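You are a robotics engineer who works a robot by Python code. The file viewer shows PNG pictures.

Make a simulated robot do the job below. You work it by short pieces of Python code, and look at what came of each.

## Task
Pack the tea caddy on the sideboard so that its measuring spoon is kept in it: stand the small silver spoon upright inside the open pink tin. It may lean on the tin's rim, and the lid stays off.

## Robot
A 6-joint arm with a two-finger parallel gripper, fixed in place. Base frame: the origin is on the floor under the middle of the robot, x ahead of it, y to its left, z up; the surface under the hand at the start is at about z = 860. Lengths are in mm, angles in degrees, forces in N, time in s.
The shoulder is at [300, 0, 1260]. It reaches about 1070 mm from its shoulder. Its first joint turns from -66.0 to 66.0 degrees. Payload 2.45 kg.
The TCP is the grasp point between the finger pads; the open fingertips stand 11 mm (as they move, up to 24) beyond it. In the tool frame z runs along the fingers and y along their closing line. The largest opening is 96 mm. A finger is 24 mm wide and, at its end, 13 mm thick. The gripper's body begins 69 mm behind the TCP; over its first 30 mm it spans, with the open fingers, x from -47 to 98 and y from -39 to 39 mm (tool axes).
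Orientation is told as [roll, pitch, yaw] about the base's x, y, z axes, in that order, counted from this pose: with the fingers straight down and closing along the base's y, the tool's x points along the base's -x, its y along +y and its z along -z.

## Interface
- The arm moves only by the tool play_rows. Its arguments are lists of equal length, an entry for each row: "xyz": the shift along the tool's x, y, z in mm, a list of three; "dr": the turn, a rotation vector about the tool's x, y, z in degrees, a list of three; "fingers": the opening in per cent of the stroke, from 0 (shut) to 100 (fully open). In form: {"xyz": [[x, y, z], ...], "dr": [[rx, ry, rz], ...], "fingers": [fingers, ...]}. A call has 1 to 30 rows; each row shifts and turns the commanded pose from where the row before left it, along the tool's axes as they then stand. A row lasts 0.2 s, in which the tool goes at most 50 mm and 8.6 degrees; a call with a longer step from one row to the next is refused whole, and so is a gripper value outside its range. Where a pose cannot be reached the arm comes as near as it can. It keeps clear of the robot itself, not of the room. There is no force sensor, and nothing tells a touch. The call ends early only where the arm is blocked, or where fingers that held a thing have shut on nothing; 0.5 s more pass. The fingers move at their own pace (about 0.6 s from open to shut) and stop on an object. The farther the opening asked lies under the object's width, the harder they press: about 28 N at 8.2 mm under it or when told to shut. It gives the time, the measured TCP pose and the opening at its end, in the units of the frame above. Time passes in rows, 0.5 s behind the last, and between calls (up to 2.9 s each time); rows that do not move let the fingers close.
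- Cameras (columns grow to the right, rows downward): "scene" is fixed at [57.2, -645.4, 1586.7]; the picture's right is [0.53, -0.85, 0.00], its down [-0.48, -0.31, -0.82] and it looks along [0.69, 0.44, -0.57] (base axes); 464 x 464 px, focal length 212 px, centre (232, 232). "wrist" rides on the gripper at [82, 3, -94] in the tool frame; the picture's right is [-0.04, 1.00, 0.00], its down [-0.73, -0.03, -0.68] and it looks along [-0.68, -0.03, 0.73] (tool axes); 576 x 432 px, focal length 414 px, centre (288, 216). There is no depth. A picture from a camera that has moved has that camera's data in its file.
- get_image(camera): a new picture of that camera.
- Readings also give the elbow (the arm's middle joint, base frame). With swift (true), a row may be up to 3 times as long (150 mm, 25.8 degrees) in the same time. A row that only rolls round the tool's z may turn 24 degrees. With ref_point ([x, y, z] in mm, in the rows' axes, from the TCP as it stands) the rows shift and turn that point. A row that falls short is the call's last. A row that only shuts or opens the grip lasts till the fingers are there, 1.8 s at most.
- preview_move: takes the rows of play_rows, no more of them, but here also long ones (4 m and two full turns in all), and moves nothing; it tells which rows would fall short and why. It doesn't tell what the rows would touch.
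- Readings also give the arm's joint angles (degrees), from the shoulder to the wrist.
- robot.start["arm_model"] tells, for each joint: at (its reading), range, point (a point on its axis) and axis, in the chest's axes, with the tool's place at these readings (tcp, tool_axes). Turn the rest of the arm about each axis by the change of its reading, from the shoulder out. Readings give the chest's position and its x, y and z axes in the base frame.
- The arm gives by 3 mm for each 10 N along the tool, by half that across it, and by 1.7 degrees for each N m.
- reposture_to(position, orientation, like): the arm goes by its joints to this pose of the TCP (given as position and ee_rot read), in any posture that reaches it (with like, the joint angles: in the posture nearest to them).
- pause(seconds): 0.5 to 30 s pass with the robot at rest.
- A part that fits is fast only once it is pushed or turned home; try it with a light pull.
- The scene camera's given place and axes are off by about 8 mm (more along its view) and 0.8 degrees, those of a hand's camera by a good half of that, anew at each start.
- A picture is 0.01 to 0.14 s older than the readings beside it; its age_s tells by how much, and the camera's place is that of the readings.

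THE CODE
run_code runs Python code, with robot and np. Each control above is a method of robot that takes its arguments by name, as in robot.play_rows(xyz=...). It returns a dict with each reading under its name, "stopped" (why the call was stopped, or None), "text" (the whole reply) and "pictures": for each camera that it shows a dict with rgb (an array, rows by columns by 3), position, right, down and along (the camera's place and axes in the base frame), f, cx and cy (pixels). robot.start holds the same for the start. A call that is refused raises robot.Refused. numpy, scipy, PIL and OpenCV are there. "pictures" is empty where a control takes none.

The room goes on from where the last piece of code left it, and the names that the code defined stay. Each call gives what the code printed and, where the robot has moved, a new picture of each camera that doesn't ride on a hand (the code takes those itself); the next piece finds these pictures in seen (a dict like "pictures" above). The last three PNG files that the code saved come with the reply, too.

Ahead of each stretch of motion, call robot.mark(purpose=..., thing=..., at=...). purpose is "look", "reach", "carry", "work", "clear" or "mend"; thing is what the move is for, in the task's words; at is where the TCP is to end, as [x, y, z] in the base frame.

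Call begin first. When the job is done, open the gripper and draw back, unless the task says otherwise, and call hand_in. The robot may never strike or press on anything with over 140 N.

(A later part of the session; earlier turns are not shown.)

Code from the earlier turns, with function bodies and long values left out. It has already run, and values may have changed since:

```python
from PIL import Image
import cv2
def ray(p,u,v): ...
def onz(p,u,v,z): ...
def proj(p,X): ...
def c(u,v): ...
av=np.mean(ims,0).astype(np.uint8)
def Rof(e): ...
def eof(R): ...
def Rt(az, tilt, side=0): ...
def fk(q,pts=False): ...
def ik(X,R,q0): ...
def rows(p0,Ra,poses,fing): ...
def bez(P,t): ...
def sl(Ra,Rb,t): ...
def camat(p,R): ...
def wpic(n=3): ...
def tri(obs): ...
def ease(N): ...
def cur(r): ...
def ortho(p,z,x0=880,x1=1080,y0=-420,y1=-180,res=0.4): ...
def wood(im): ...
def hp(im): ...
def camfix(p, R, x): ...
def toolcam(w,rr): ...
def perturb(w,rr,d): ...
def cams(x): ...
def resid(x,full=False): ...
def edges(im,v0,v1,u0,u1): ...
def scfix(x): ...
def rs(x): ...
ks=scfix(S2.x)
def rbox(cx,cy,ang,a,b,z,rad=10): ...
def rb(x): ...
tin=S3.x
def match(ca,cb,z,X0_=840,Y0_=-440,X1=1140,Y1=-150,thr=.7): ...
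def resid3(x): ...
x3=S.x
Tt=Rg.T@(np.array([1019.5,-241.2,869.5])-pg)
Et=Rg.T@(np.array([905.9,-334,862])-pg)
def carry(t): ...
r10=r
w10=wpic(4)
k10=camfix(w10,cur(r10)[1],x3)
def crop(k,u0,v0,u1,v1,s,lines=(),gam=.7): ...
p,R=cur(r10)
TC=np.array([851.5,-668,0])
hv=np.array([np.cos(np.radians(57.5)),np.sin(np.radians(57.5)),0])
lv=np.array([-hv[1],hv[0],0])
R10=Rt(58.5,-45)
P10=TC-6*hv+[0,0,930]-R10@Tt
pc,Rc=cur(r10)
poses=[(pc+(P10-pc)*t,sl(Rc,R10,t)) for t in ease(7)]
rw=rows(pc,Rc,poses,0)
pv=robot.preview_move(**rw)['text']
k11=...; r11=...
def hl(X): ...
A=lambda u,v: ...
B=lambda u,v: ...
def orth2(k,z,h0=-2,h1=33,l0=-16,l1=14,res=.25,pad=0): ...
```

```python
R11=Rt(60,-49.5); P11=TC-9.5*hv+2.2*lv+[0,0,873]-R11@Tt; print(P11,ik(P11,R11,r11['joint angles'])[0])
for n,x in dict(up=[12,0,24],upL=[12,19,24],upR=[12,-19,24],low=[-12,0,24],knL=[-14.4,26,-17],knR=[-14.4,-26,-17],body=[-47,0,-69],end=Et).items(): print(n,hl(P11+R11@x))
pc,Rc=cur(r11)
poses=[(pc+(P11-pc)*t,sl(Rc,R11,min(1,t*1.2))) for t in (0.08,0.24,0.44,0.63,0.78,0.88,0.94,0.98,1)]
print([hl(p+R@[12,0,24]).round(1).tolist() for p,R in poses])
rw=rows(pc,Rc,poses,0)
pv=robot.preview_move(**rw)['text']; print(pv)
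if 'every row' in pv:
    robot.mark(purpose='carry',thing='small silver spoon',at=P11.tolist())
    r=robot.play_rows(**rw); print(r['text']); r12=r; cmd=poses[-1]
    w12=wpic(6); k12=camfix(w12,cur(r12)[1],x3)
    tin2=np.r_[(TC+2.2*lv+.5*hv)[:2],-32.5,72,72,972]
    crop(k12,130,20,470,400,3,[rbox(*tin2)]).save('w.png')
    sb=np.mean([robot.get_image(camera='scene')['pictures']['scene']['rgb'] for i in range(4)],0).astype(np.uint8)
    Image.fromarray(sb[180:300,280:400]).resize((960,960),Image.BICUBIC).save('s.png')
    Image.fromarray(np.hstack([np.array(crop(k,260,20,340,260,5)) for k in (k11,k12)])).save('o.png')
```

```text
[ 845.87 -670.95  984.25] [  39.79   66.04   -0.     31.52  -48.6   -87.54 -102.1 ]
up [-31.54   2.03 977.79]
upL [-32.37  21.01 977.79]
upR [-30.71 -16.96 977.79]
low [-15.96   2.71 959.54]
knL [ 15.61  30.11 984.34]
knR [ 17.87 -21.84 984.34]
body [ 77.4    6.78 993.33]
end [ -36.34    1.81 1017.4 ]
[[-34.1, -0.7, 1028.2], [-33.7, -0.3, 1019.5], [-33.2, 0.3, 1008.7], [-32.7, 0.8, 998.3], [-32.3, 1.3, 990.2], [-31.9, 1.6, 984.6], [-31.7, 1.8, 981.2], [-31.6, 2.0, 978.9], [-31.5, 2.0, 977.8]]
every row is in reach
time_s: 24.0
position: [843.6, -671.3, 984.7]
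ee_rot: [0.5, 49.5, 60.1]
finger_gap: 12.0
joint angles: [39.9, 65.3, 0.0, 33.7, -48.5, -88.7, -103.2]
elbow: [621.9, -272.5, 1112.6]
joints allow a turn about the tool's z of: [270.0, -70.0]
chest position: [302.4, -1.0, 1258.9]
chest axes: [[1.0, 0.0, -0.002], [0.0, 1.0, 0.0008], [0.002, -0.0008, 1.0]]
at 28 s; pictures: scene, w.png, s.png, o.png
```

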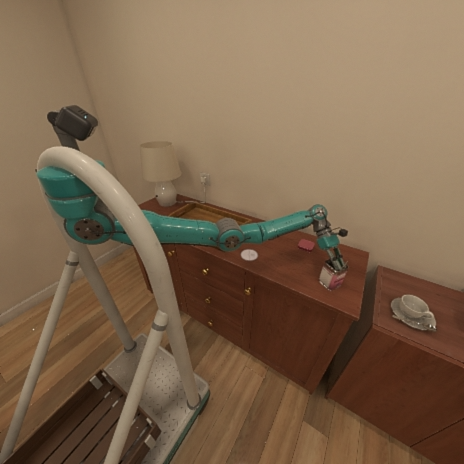

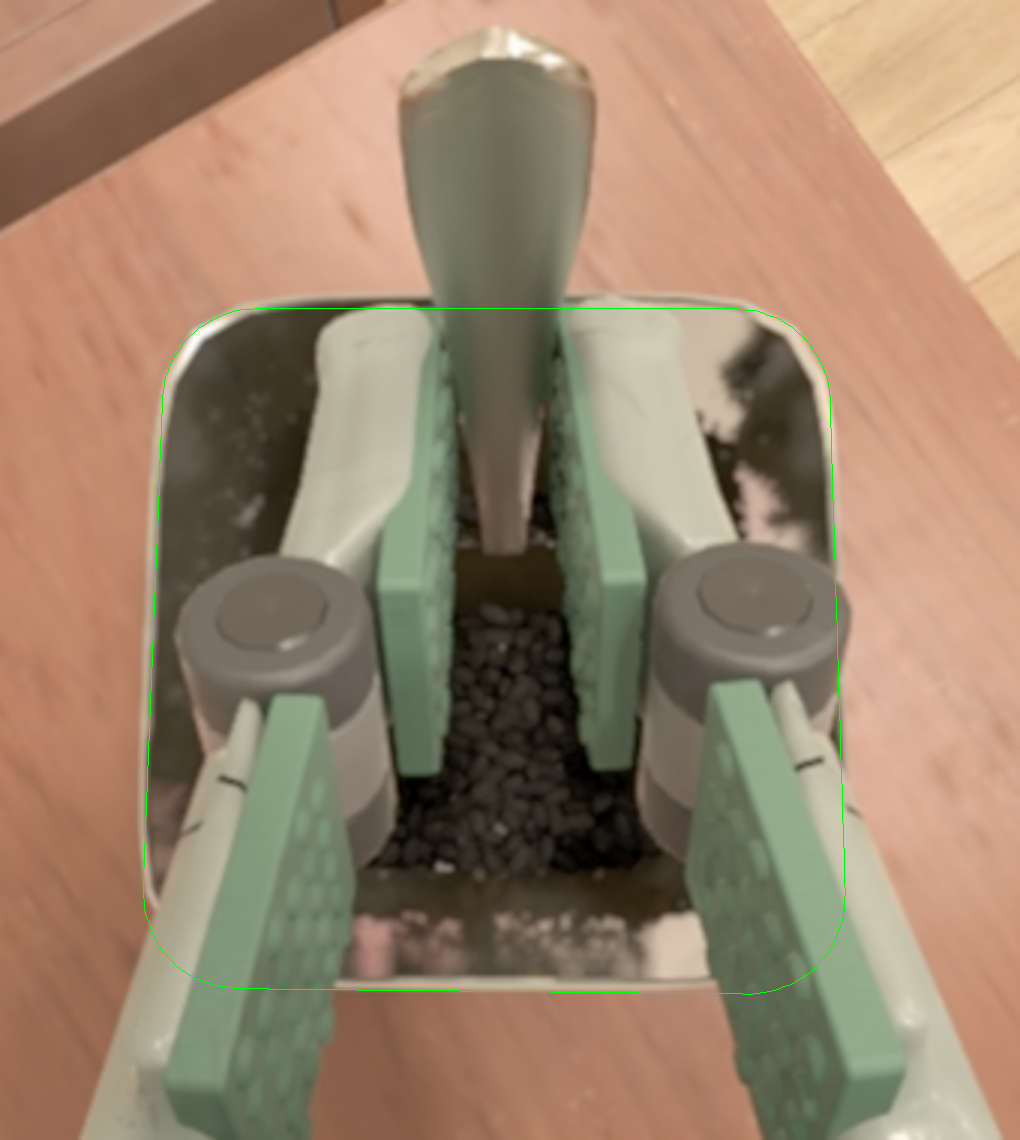

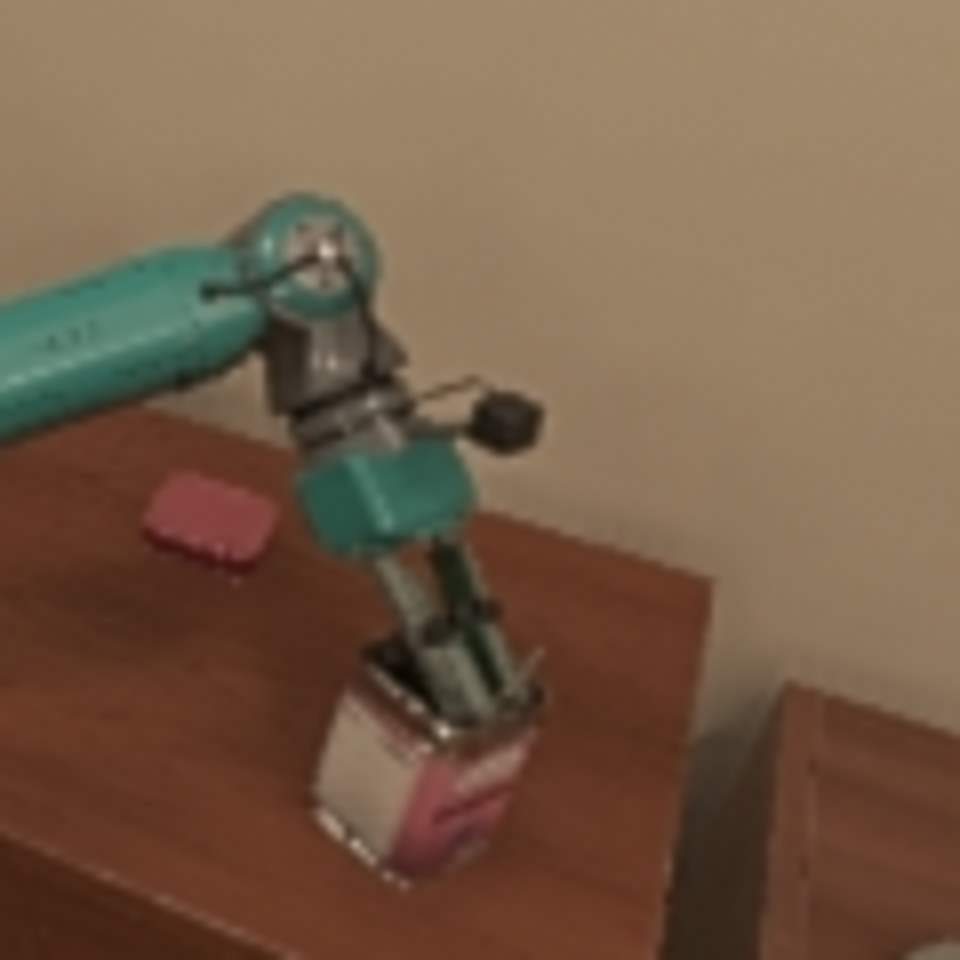

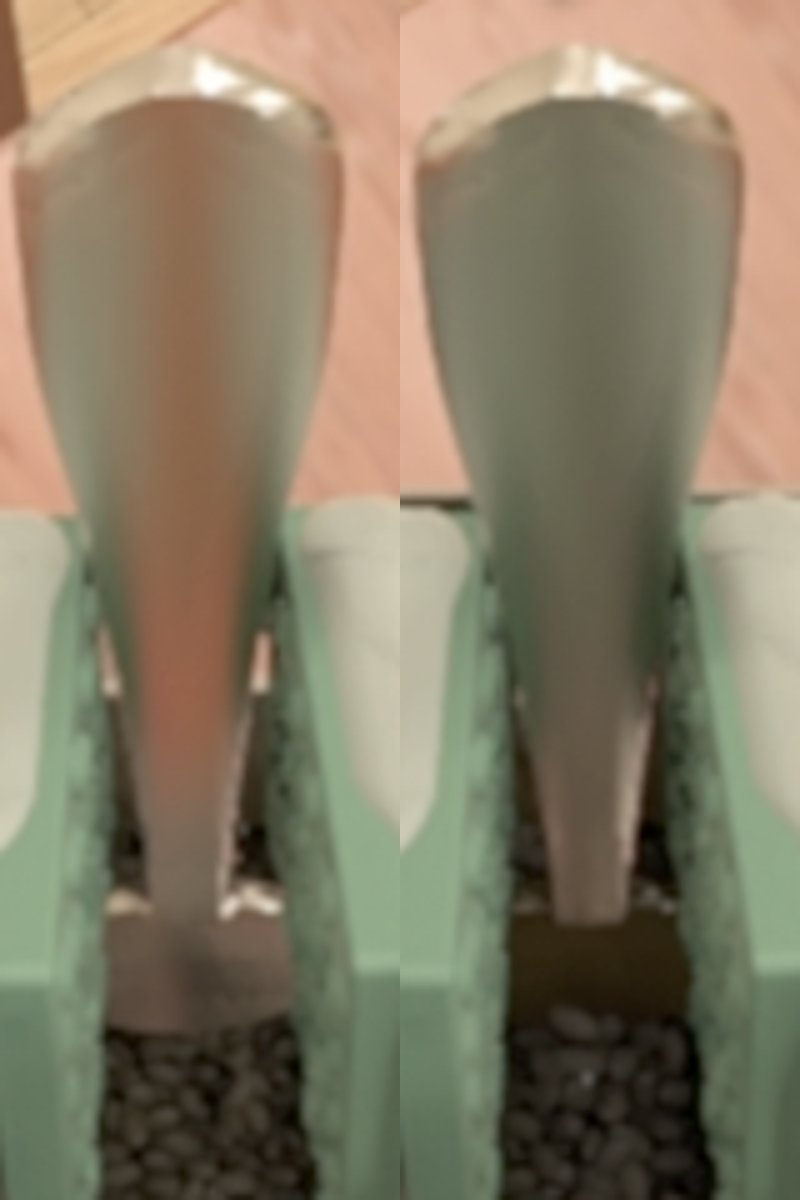

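```python
pc,Rc=cur(r12); print(hl(pc+Rc@Tt))
P12=pc+1.5*hv-0.8*lv+[0,0,-7]
poses=[(pc+(P12-pc)*t,Rc) for t in (0.4,0.75,1)]
robot.mark(purpose='carry',thing='small silver spoon',at=P12.tolist())
r=robot.play_rows(**rows(pc,Rc,poses,0)); print(r['text']); r13=r
w13=wpic(6); k13=camfix(w13,cur(r13)[1],x3)
p,R=cur(r13); print(hl(p+R@Tt),hl(p+R@[12,0,24]))
crop(k13,130,20,470,400,3,[rbox(*tin2)]).save('w.png')
Image.fromarray(np.hstack([np.array(crop(k,260,20,340,320,4,gam=.55)) for k in (k11,k12,k13)])).save('o.png')
```

```text
[-11.04   4.58 873.44]
time_s: 28.8
position: [846.1, -670.7, 978.7]
ee_rot: [0.4, 49.5, 60.1]
finger_gap: 12.0
joint angles: [39.8, 65.6, 0.0, 32.1, -48.6, -88.0, -102.2]
elbow: [625.3, -270.7, 1115.8]
joints allow a turn about the tool's z of: [270.0, -70.0]
chest position: [302.3, -0.8, 1259.0]
chest axes: [[1.0, 0.0, -0.0019], [0.0, 1.0, 0.0007], [0.0019, -0.0007, 1.0]]
[ -9.19   2.66 867.44] [-31.2    2.09 972.24]
at 31 s; pictures: scene, w.png, o.png
```

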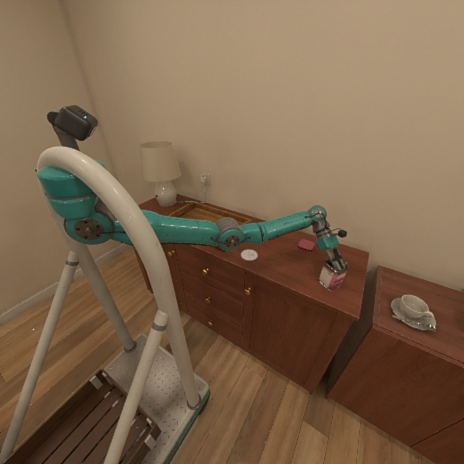

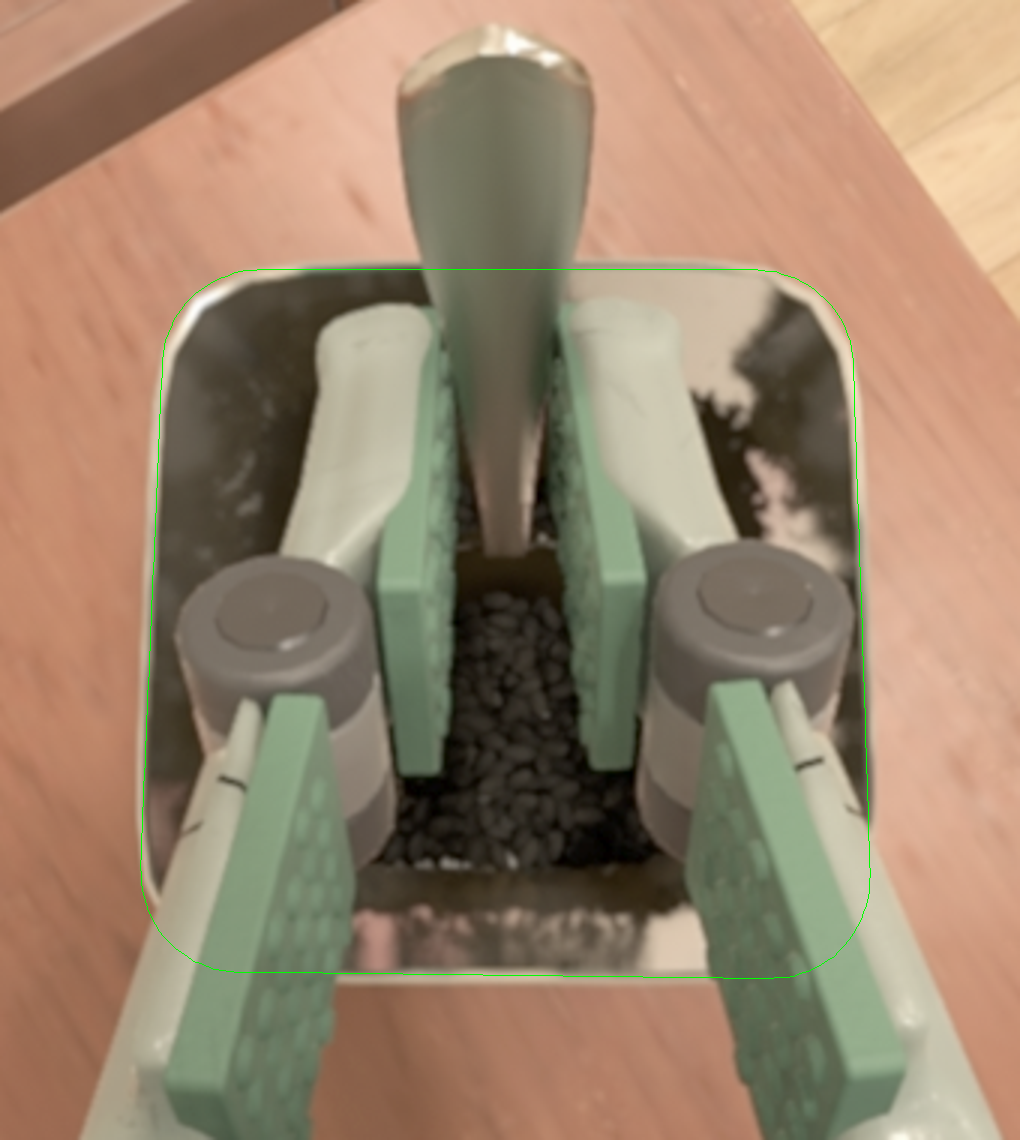

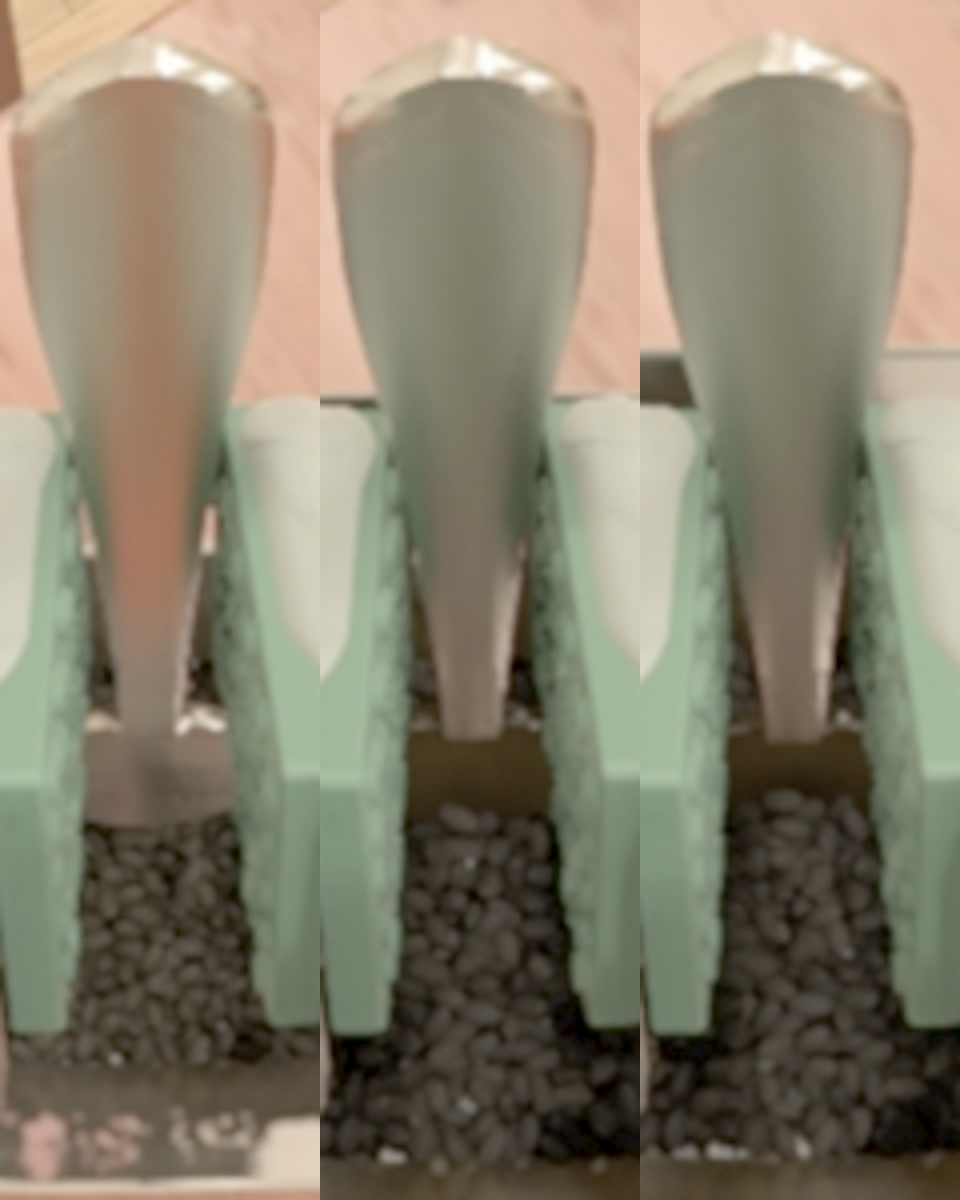

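```python
robot.mark(purpose='clear',thing='small silver spoon',at=list(r13['position']))
r=robot.play_rows(xyz=[[0,0,0]]*2,dr=[[0,0,0]]*2,fingers=[18,25]); print(r['text']); r14=r
w14=wpic(4); k14=camfix(w14,cur(r14)[1],x3)
crop(k14,130,0,470,400,3,[rbox(*tin2)]).save('w.png')
```

```text
time_s: 32.5
position: [845.6, -669.9, 977.8]
ee_rot: [0.5, 49.7, 60.0]
finger_gap: 23.8
joint angles: [39.8, 65.5, 0.0, 32.1, -48.8, -87.9, -102.1]
elbow: [625.3, -273.9, 1113.0]
joints allow a turn about the tool's z of: [270.0, -70.0]
chest position: [302.4, -0.9, 1258.9]
chest axes: [[1.0, 0.0, -0.002], [0.0, 1.0, 0.0008], [0.002, -0.0008, 1.0]]
at 34 s; pictures: scene, w.png
```

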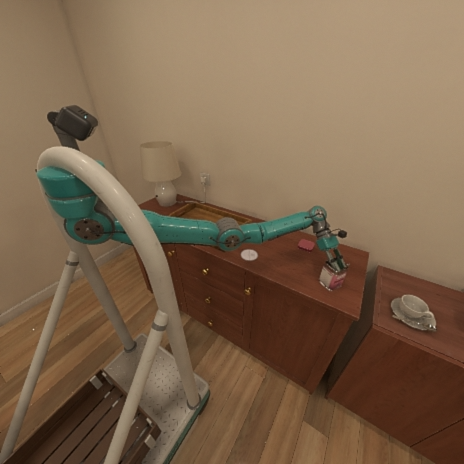

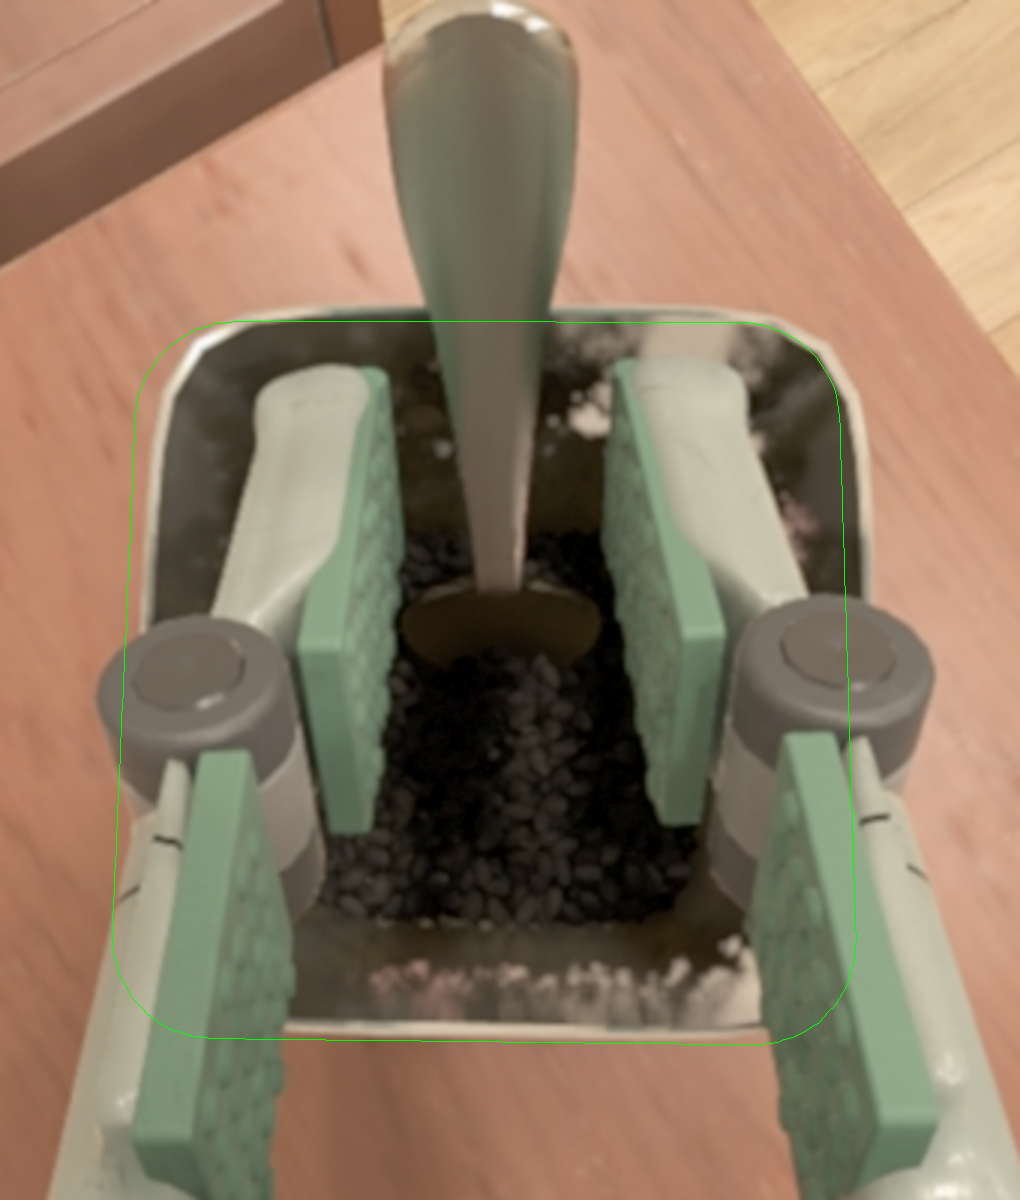

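```python
pc,Rc=cur(r14)
P15=pc+70*hv+12*lv+[0,0,115]; R15=Rt(70,-56)
poses=[(bez([pc,pc+25*hv+[0,0,50],P15],t),sl(Rc,R15,t)) for t in ease(9)]
for p,R in poses: print(hl(p+R@[-12,0,24]).round(1),hl(p+R@[12,0,24]).round(1),ik(p,R,r14['joint angles'])[0].round())
rw=rows(pc,Rc,poses,[25,25,25,25,40,70,100,100,100])
pv=robot.preview_move(**rw)['text']; print(pv)
if 'every row' in pv:
    robot.mark(purpose='clear',thing='small silver spoon',at=P15.tolist())
    r=robot.play_rows(**rw); print(r['text']); r15=r
    w15=wpic(4); k15=camfix(w15,cur(r15)[1],x3)
    crop(k15,0,0,576,432,2,[rbox(*tin2)]).save('w.png')
    sb=np.mean([robot.get_image(camera='scene')['pictures']['scene']['rgb'] for i in range(4)],0).astype(np.uint8)
    Image.fromarray(sb[160:330,180:390]).resize((1260,1020),Image.BICUBIC).save('s.png')
```

```text
[-12.3   3.6 959.5] [-27.6   2.8 977.9] [  39.   65.   -0.   33.  -49.  -88. -103.]
[ -7.3   3.6 969.6] [-22.4   2.6 988.2] [  39.   64.    0.   36.  -50.  -89. -105.]
[ -0.3   4.  983. ] [ -15.1    2.6 1001.8] [  38.   63.   -0.   41.  -50.  -90. -107.]
[  8.5   4.8 998.9] [  -6.     3.1 1017.9] [  38.   62.   -0.   45.  -51.  -91. -110.]
[  18.6    6.2 1016.2] [   4.4    4.2 1035.5] [  37.   61.    0.   49.  -52.  -92. -113.]
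[  29.1    8.  1033.4] [  15.2    5.7 1052.9] [  36.   60.   -0.   53.  -52.  -93. -116.]
[  38.9   10.  1048.9] [  25.3    7.4 1068.6] [  35.   59.   -0.   56.  -53.  -94. -118.]
[  46.9   11.8 1061.3] [  33.7    9.  1081.1] [  35.   59.   -0.   58.  -53.  -95. -120.]
[  52.4   13.1 1069.4] [  39.3   10.2 1089.3] [  34.   59.   -0.   60.  -54.  -95. -121.]
every row is in reach
time_s: 39.5
position: [871.9, -604.2, 1093.4]
ee_rot: [-0.7, 56.0, 69.6]
finger_gap: 95.6
joint angles: [34.3, 58.2, 0.0, 61.5, -53.5, -95.3, -121.9]
elbow: [628.8, -225.4, 1059.8]
joints allow a turn about the tool's z of: [290.0, -50.0]
chest position: [302.4, -0.8, 1258.9]
chest axes: [[1.0, -0.0001, -0.002], [0.0001, 1.0, 0.0007], [0.002, -0.0007, 1.0]]
at 40 s; pictures: scene, w.png, s.png
```

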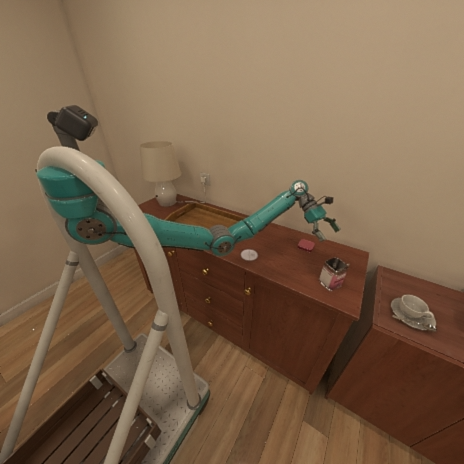

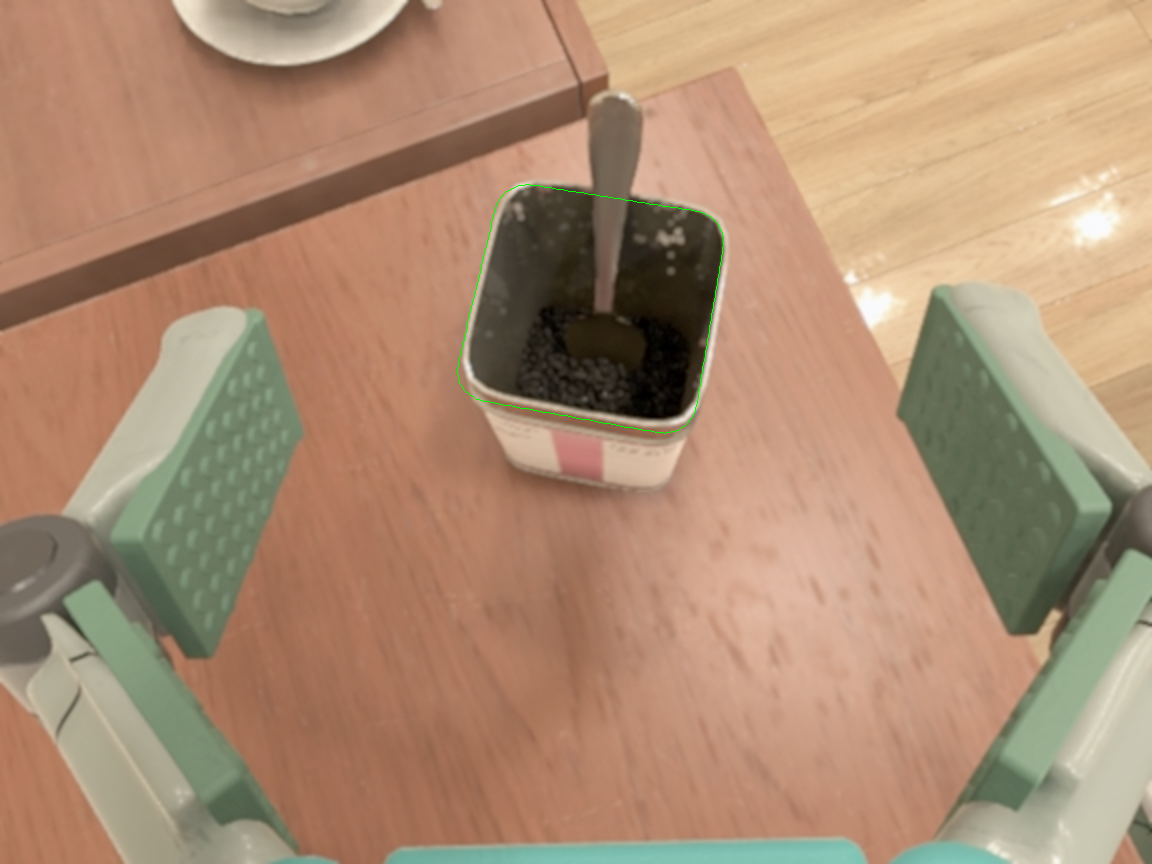

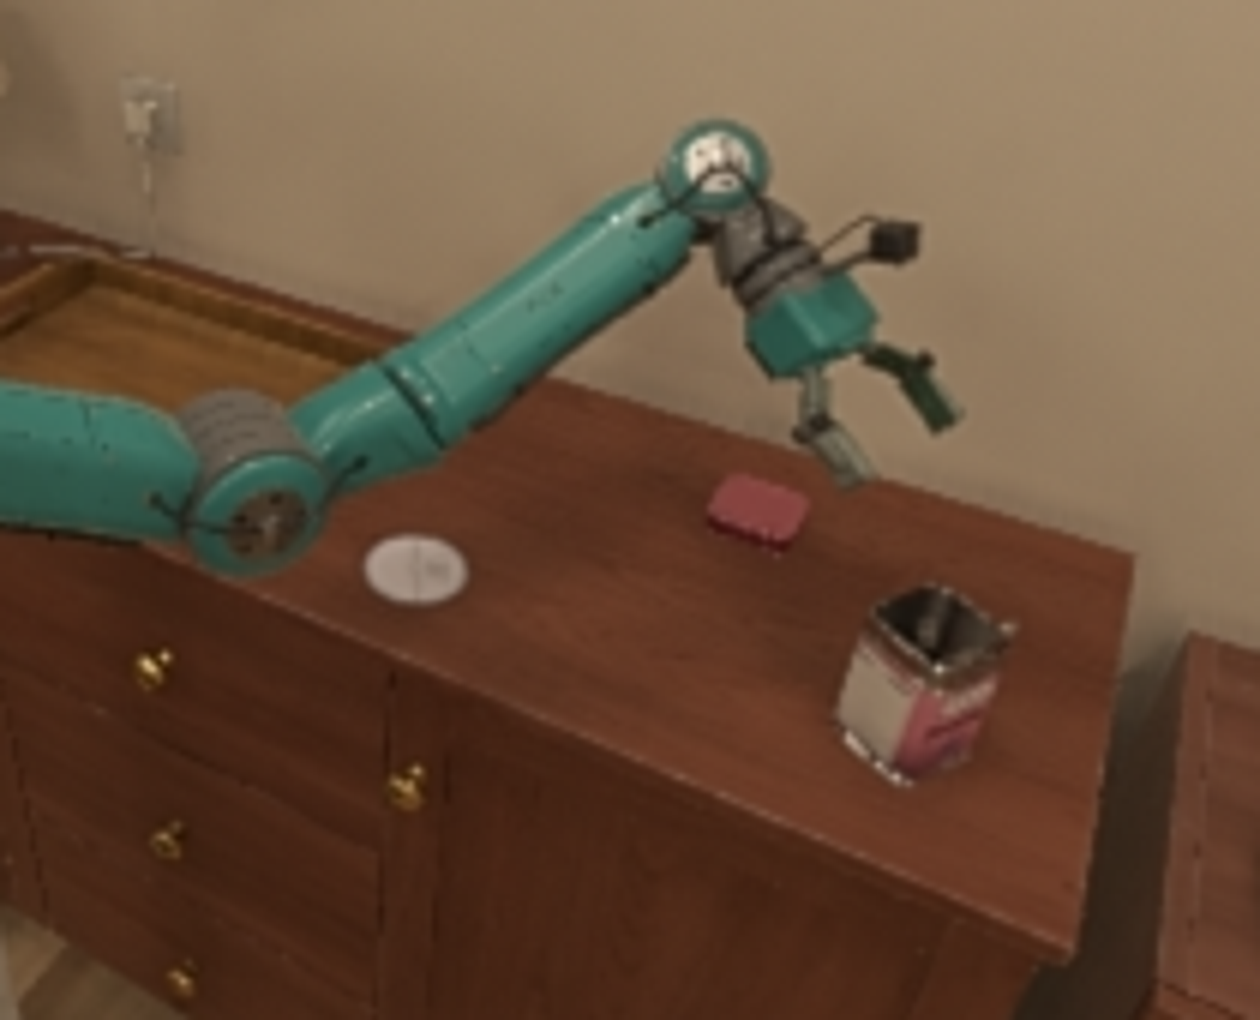

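```python
rp=robot.pause(seconds=2); print(rp['time_s'])
w16=wpic(6); k16=camfix(w16,cur(rp)[1],x3)
sc=np.mean([robot.get_image(camera='scene')['pictures']['scene']['rgb'] for i in range(8)],0).astype(np.uint8)
Image.fromarray(np.hstack([x[245:300,308:363] for x in (av,sb,sc)])).resize((1650,550),Image.BICUBIC).save('s.png')
Image.fromarray(np.hstack([np.array(crop(k,210,35,390,270,4,[rbox(*tin2[:5],862)] if k is k16 else [])) for k in (k15,k16)])).save('o.png')
X,e=tri([(k15,616/2,95/2),(k14,130+482/3,8/3)]); print('end',hl(X),e)
X2,e=tri([(k15,604/2,312/2),(k14,130+499/3,590/3)]); print('neck',hl(X2),e)
d=hl(X)-[-9.2,2.7,867]; print('lean',np.degrees(np.arccos(d[2]/np.linalg.norm(d))),np.linalg.norm(d))
```

```text
41.6
end [ -33.85    2.34 1025.19] [array([-0.1,  0.4]), array([ 0.2, -0.9])]
neck [-15.13   3.26 927.88] [array([ 0.7, -0.1]), array([-1.1,  0.4])]
lean 8.857932319026373 160.1012576833702
at 42 s; pictures: scene, s.png, o.png
```

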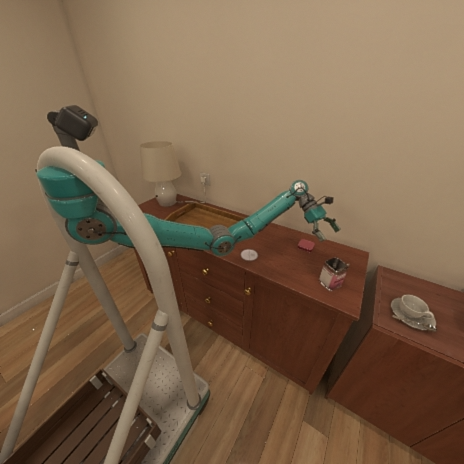

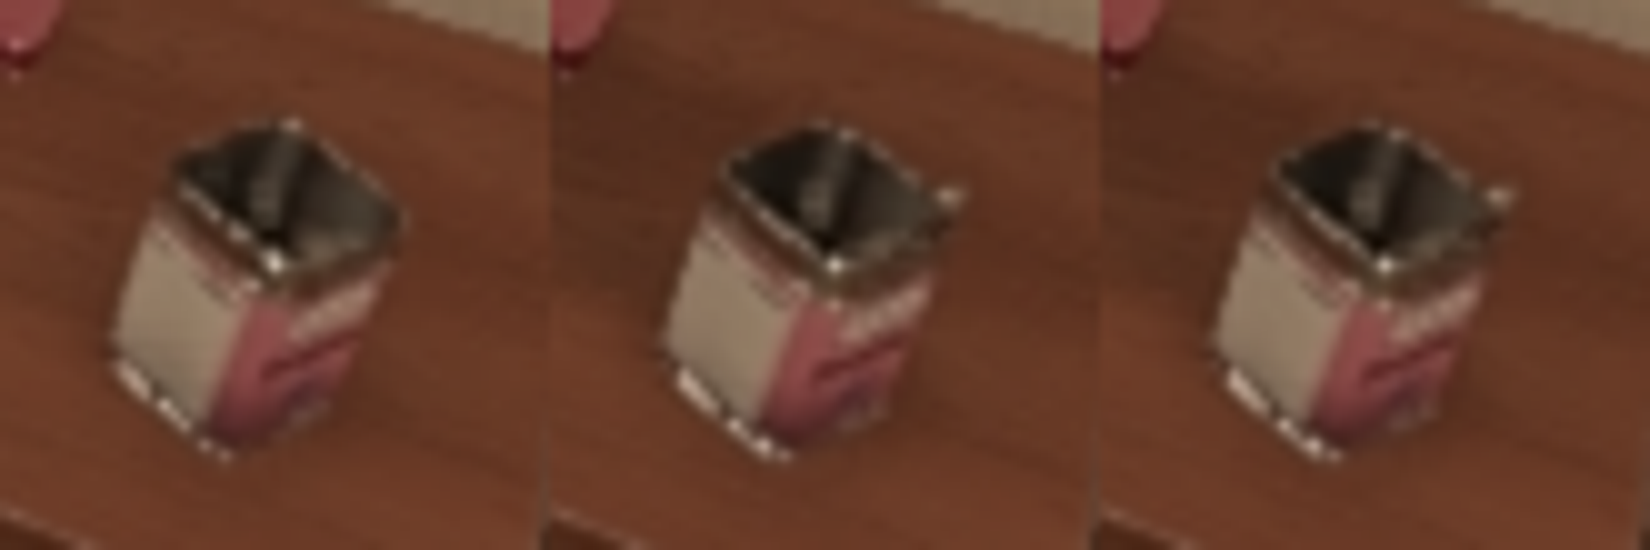

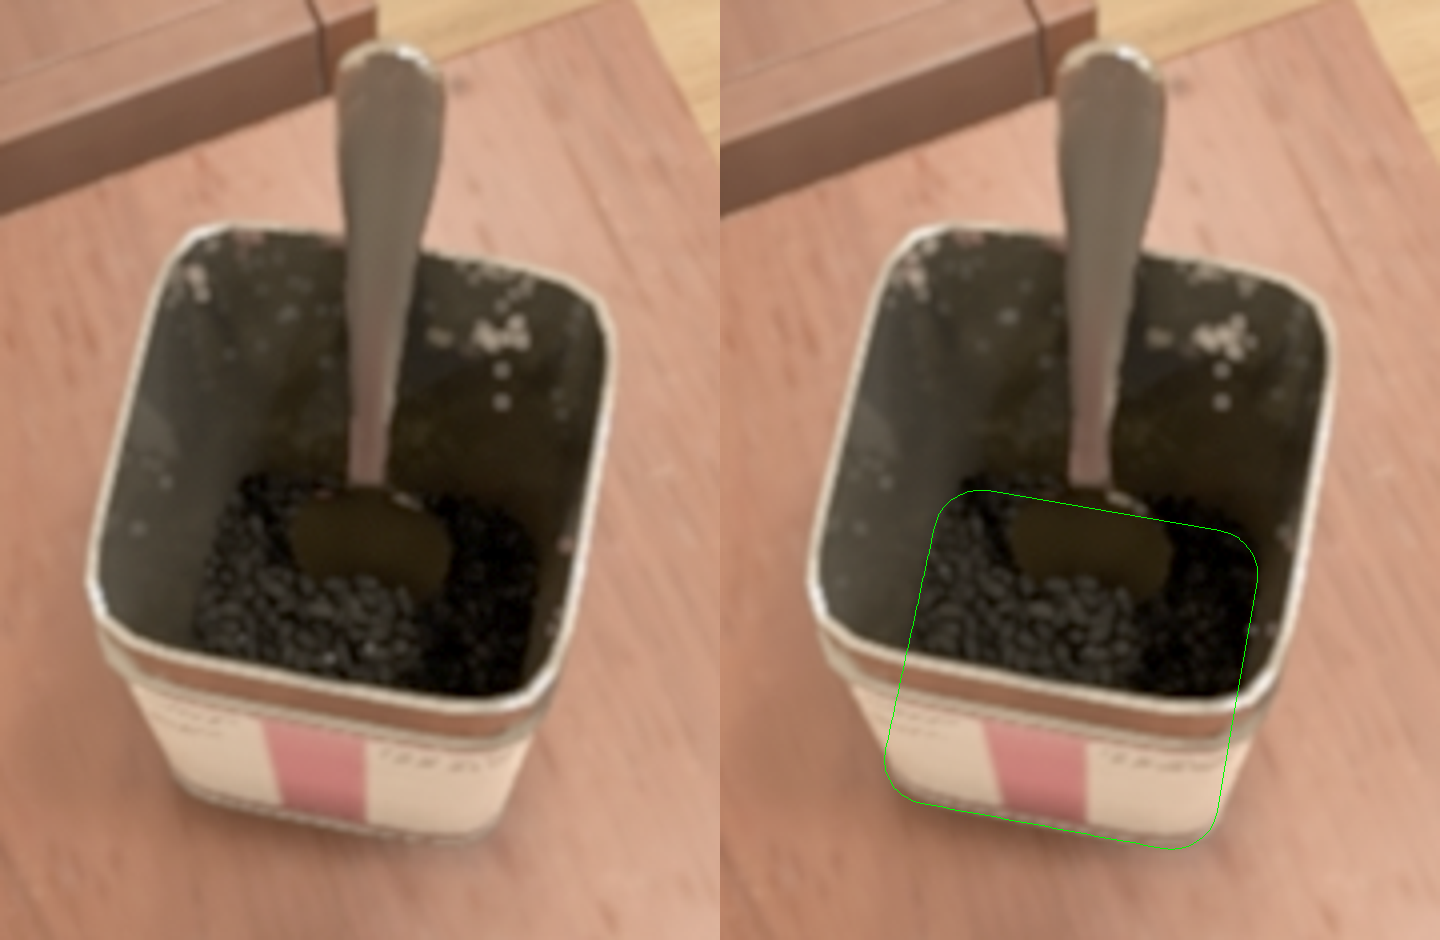

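Request:
hand_in()

```text
Handed in.
```

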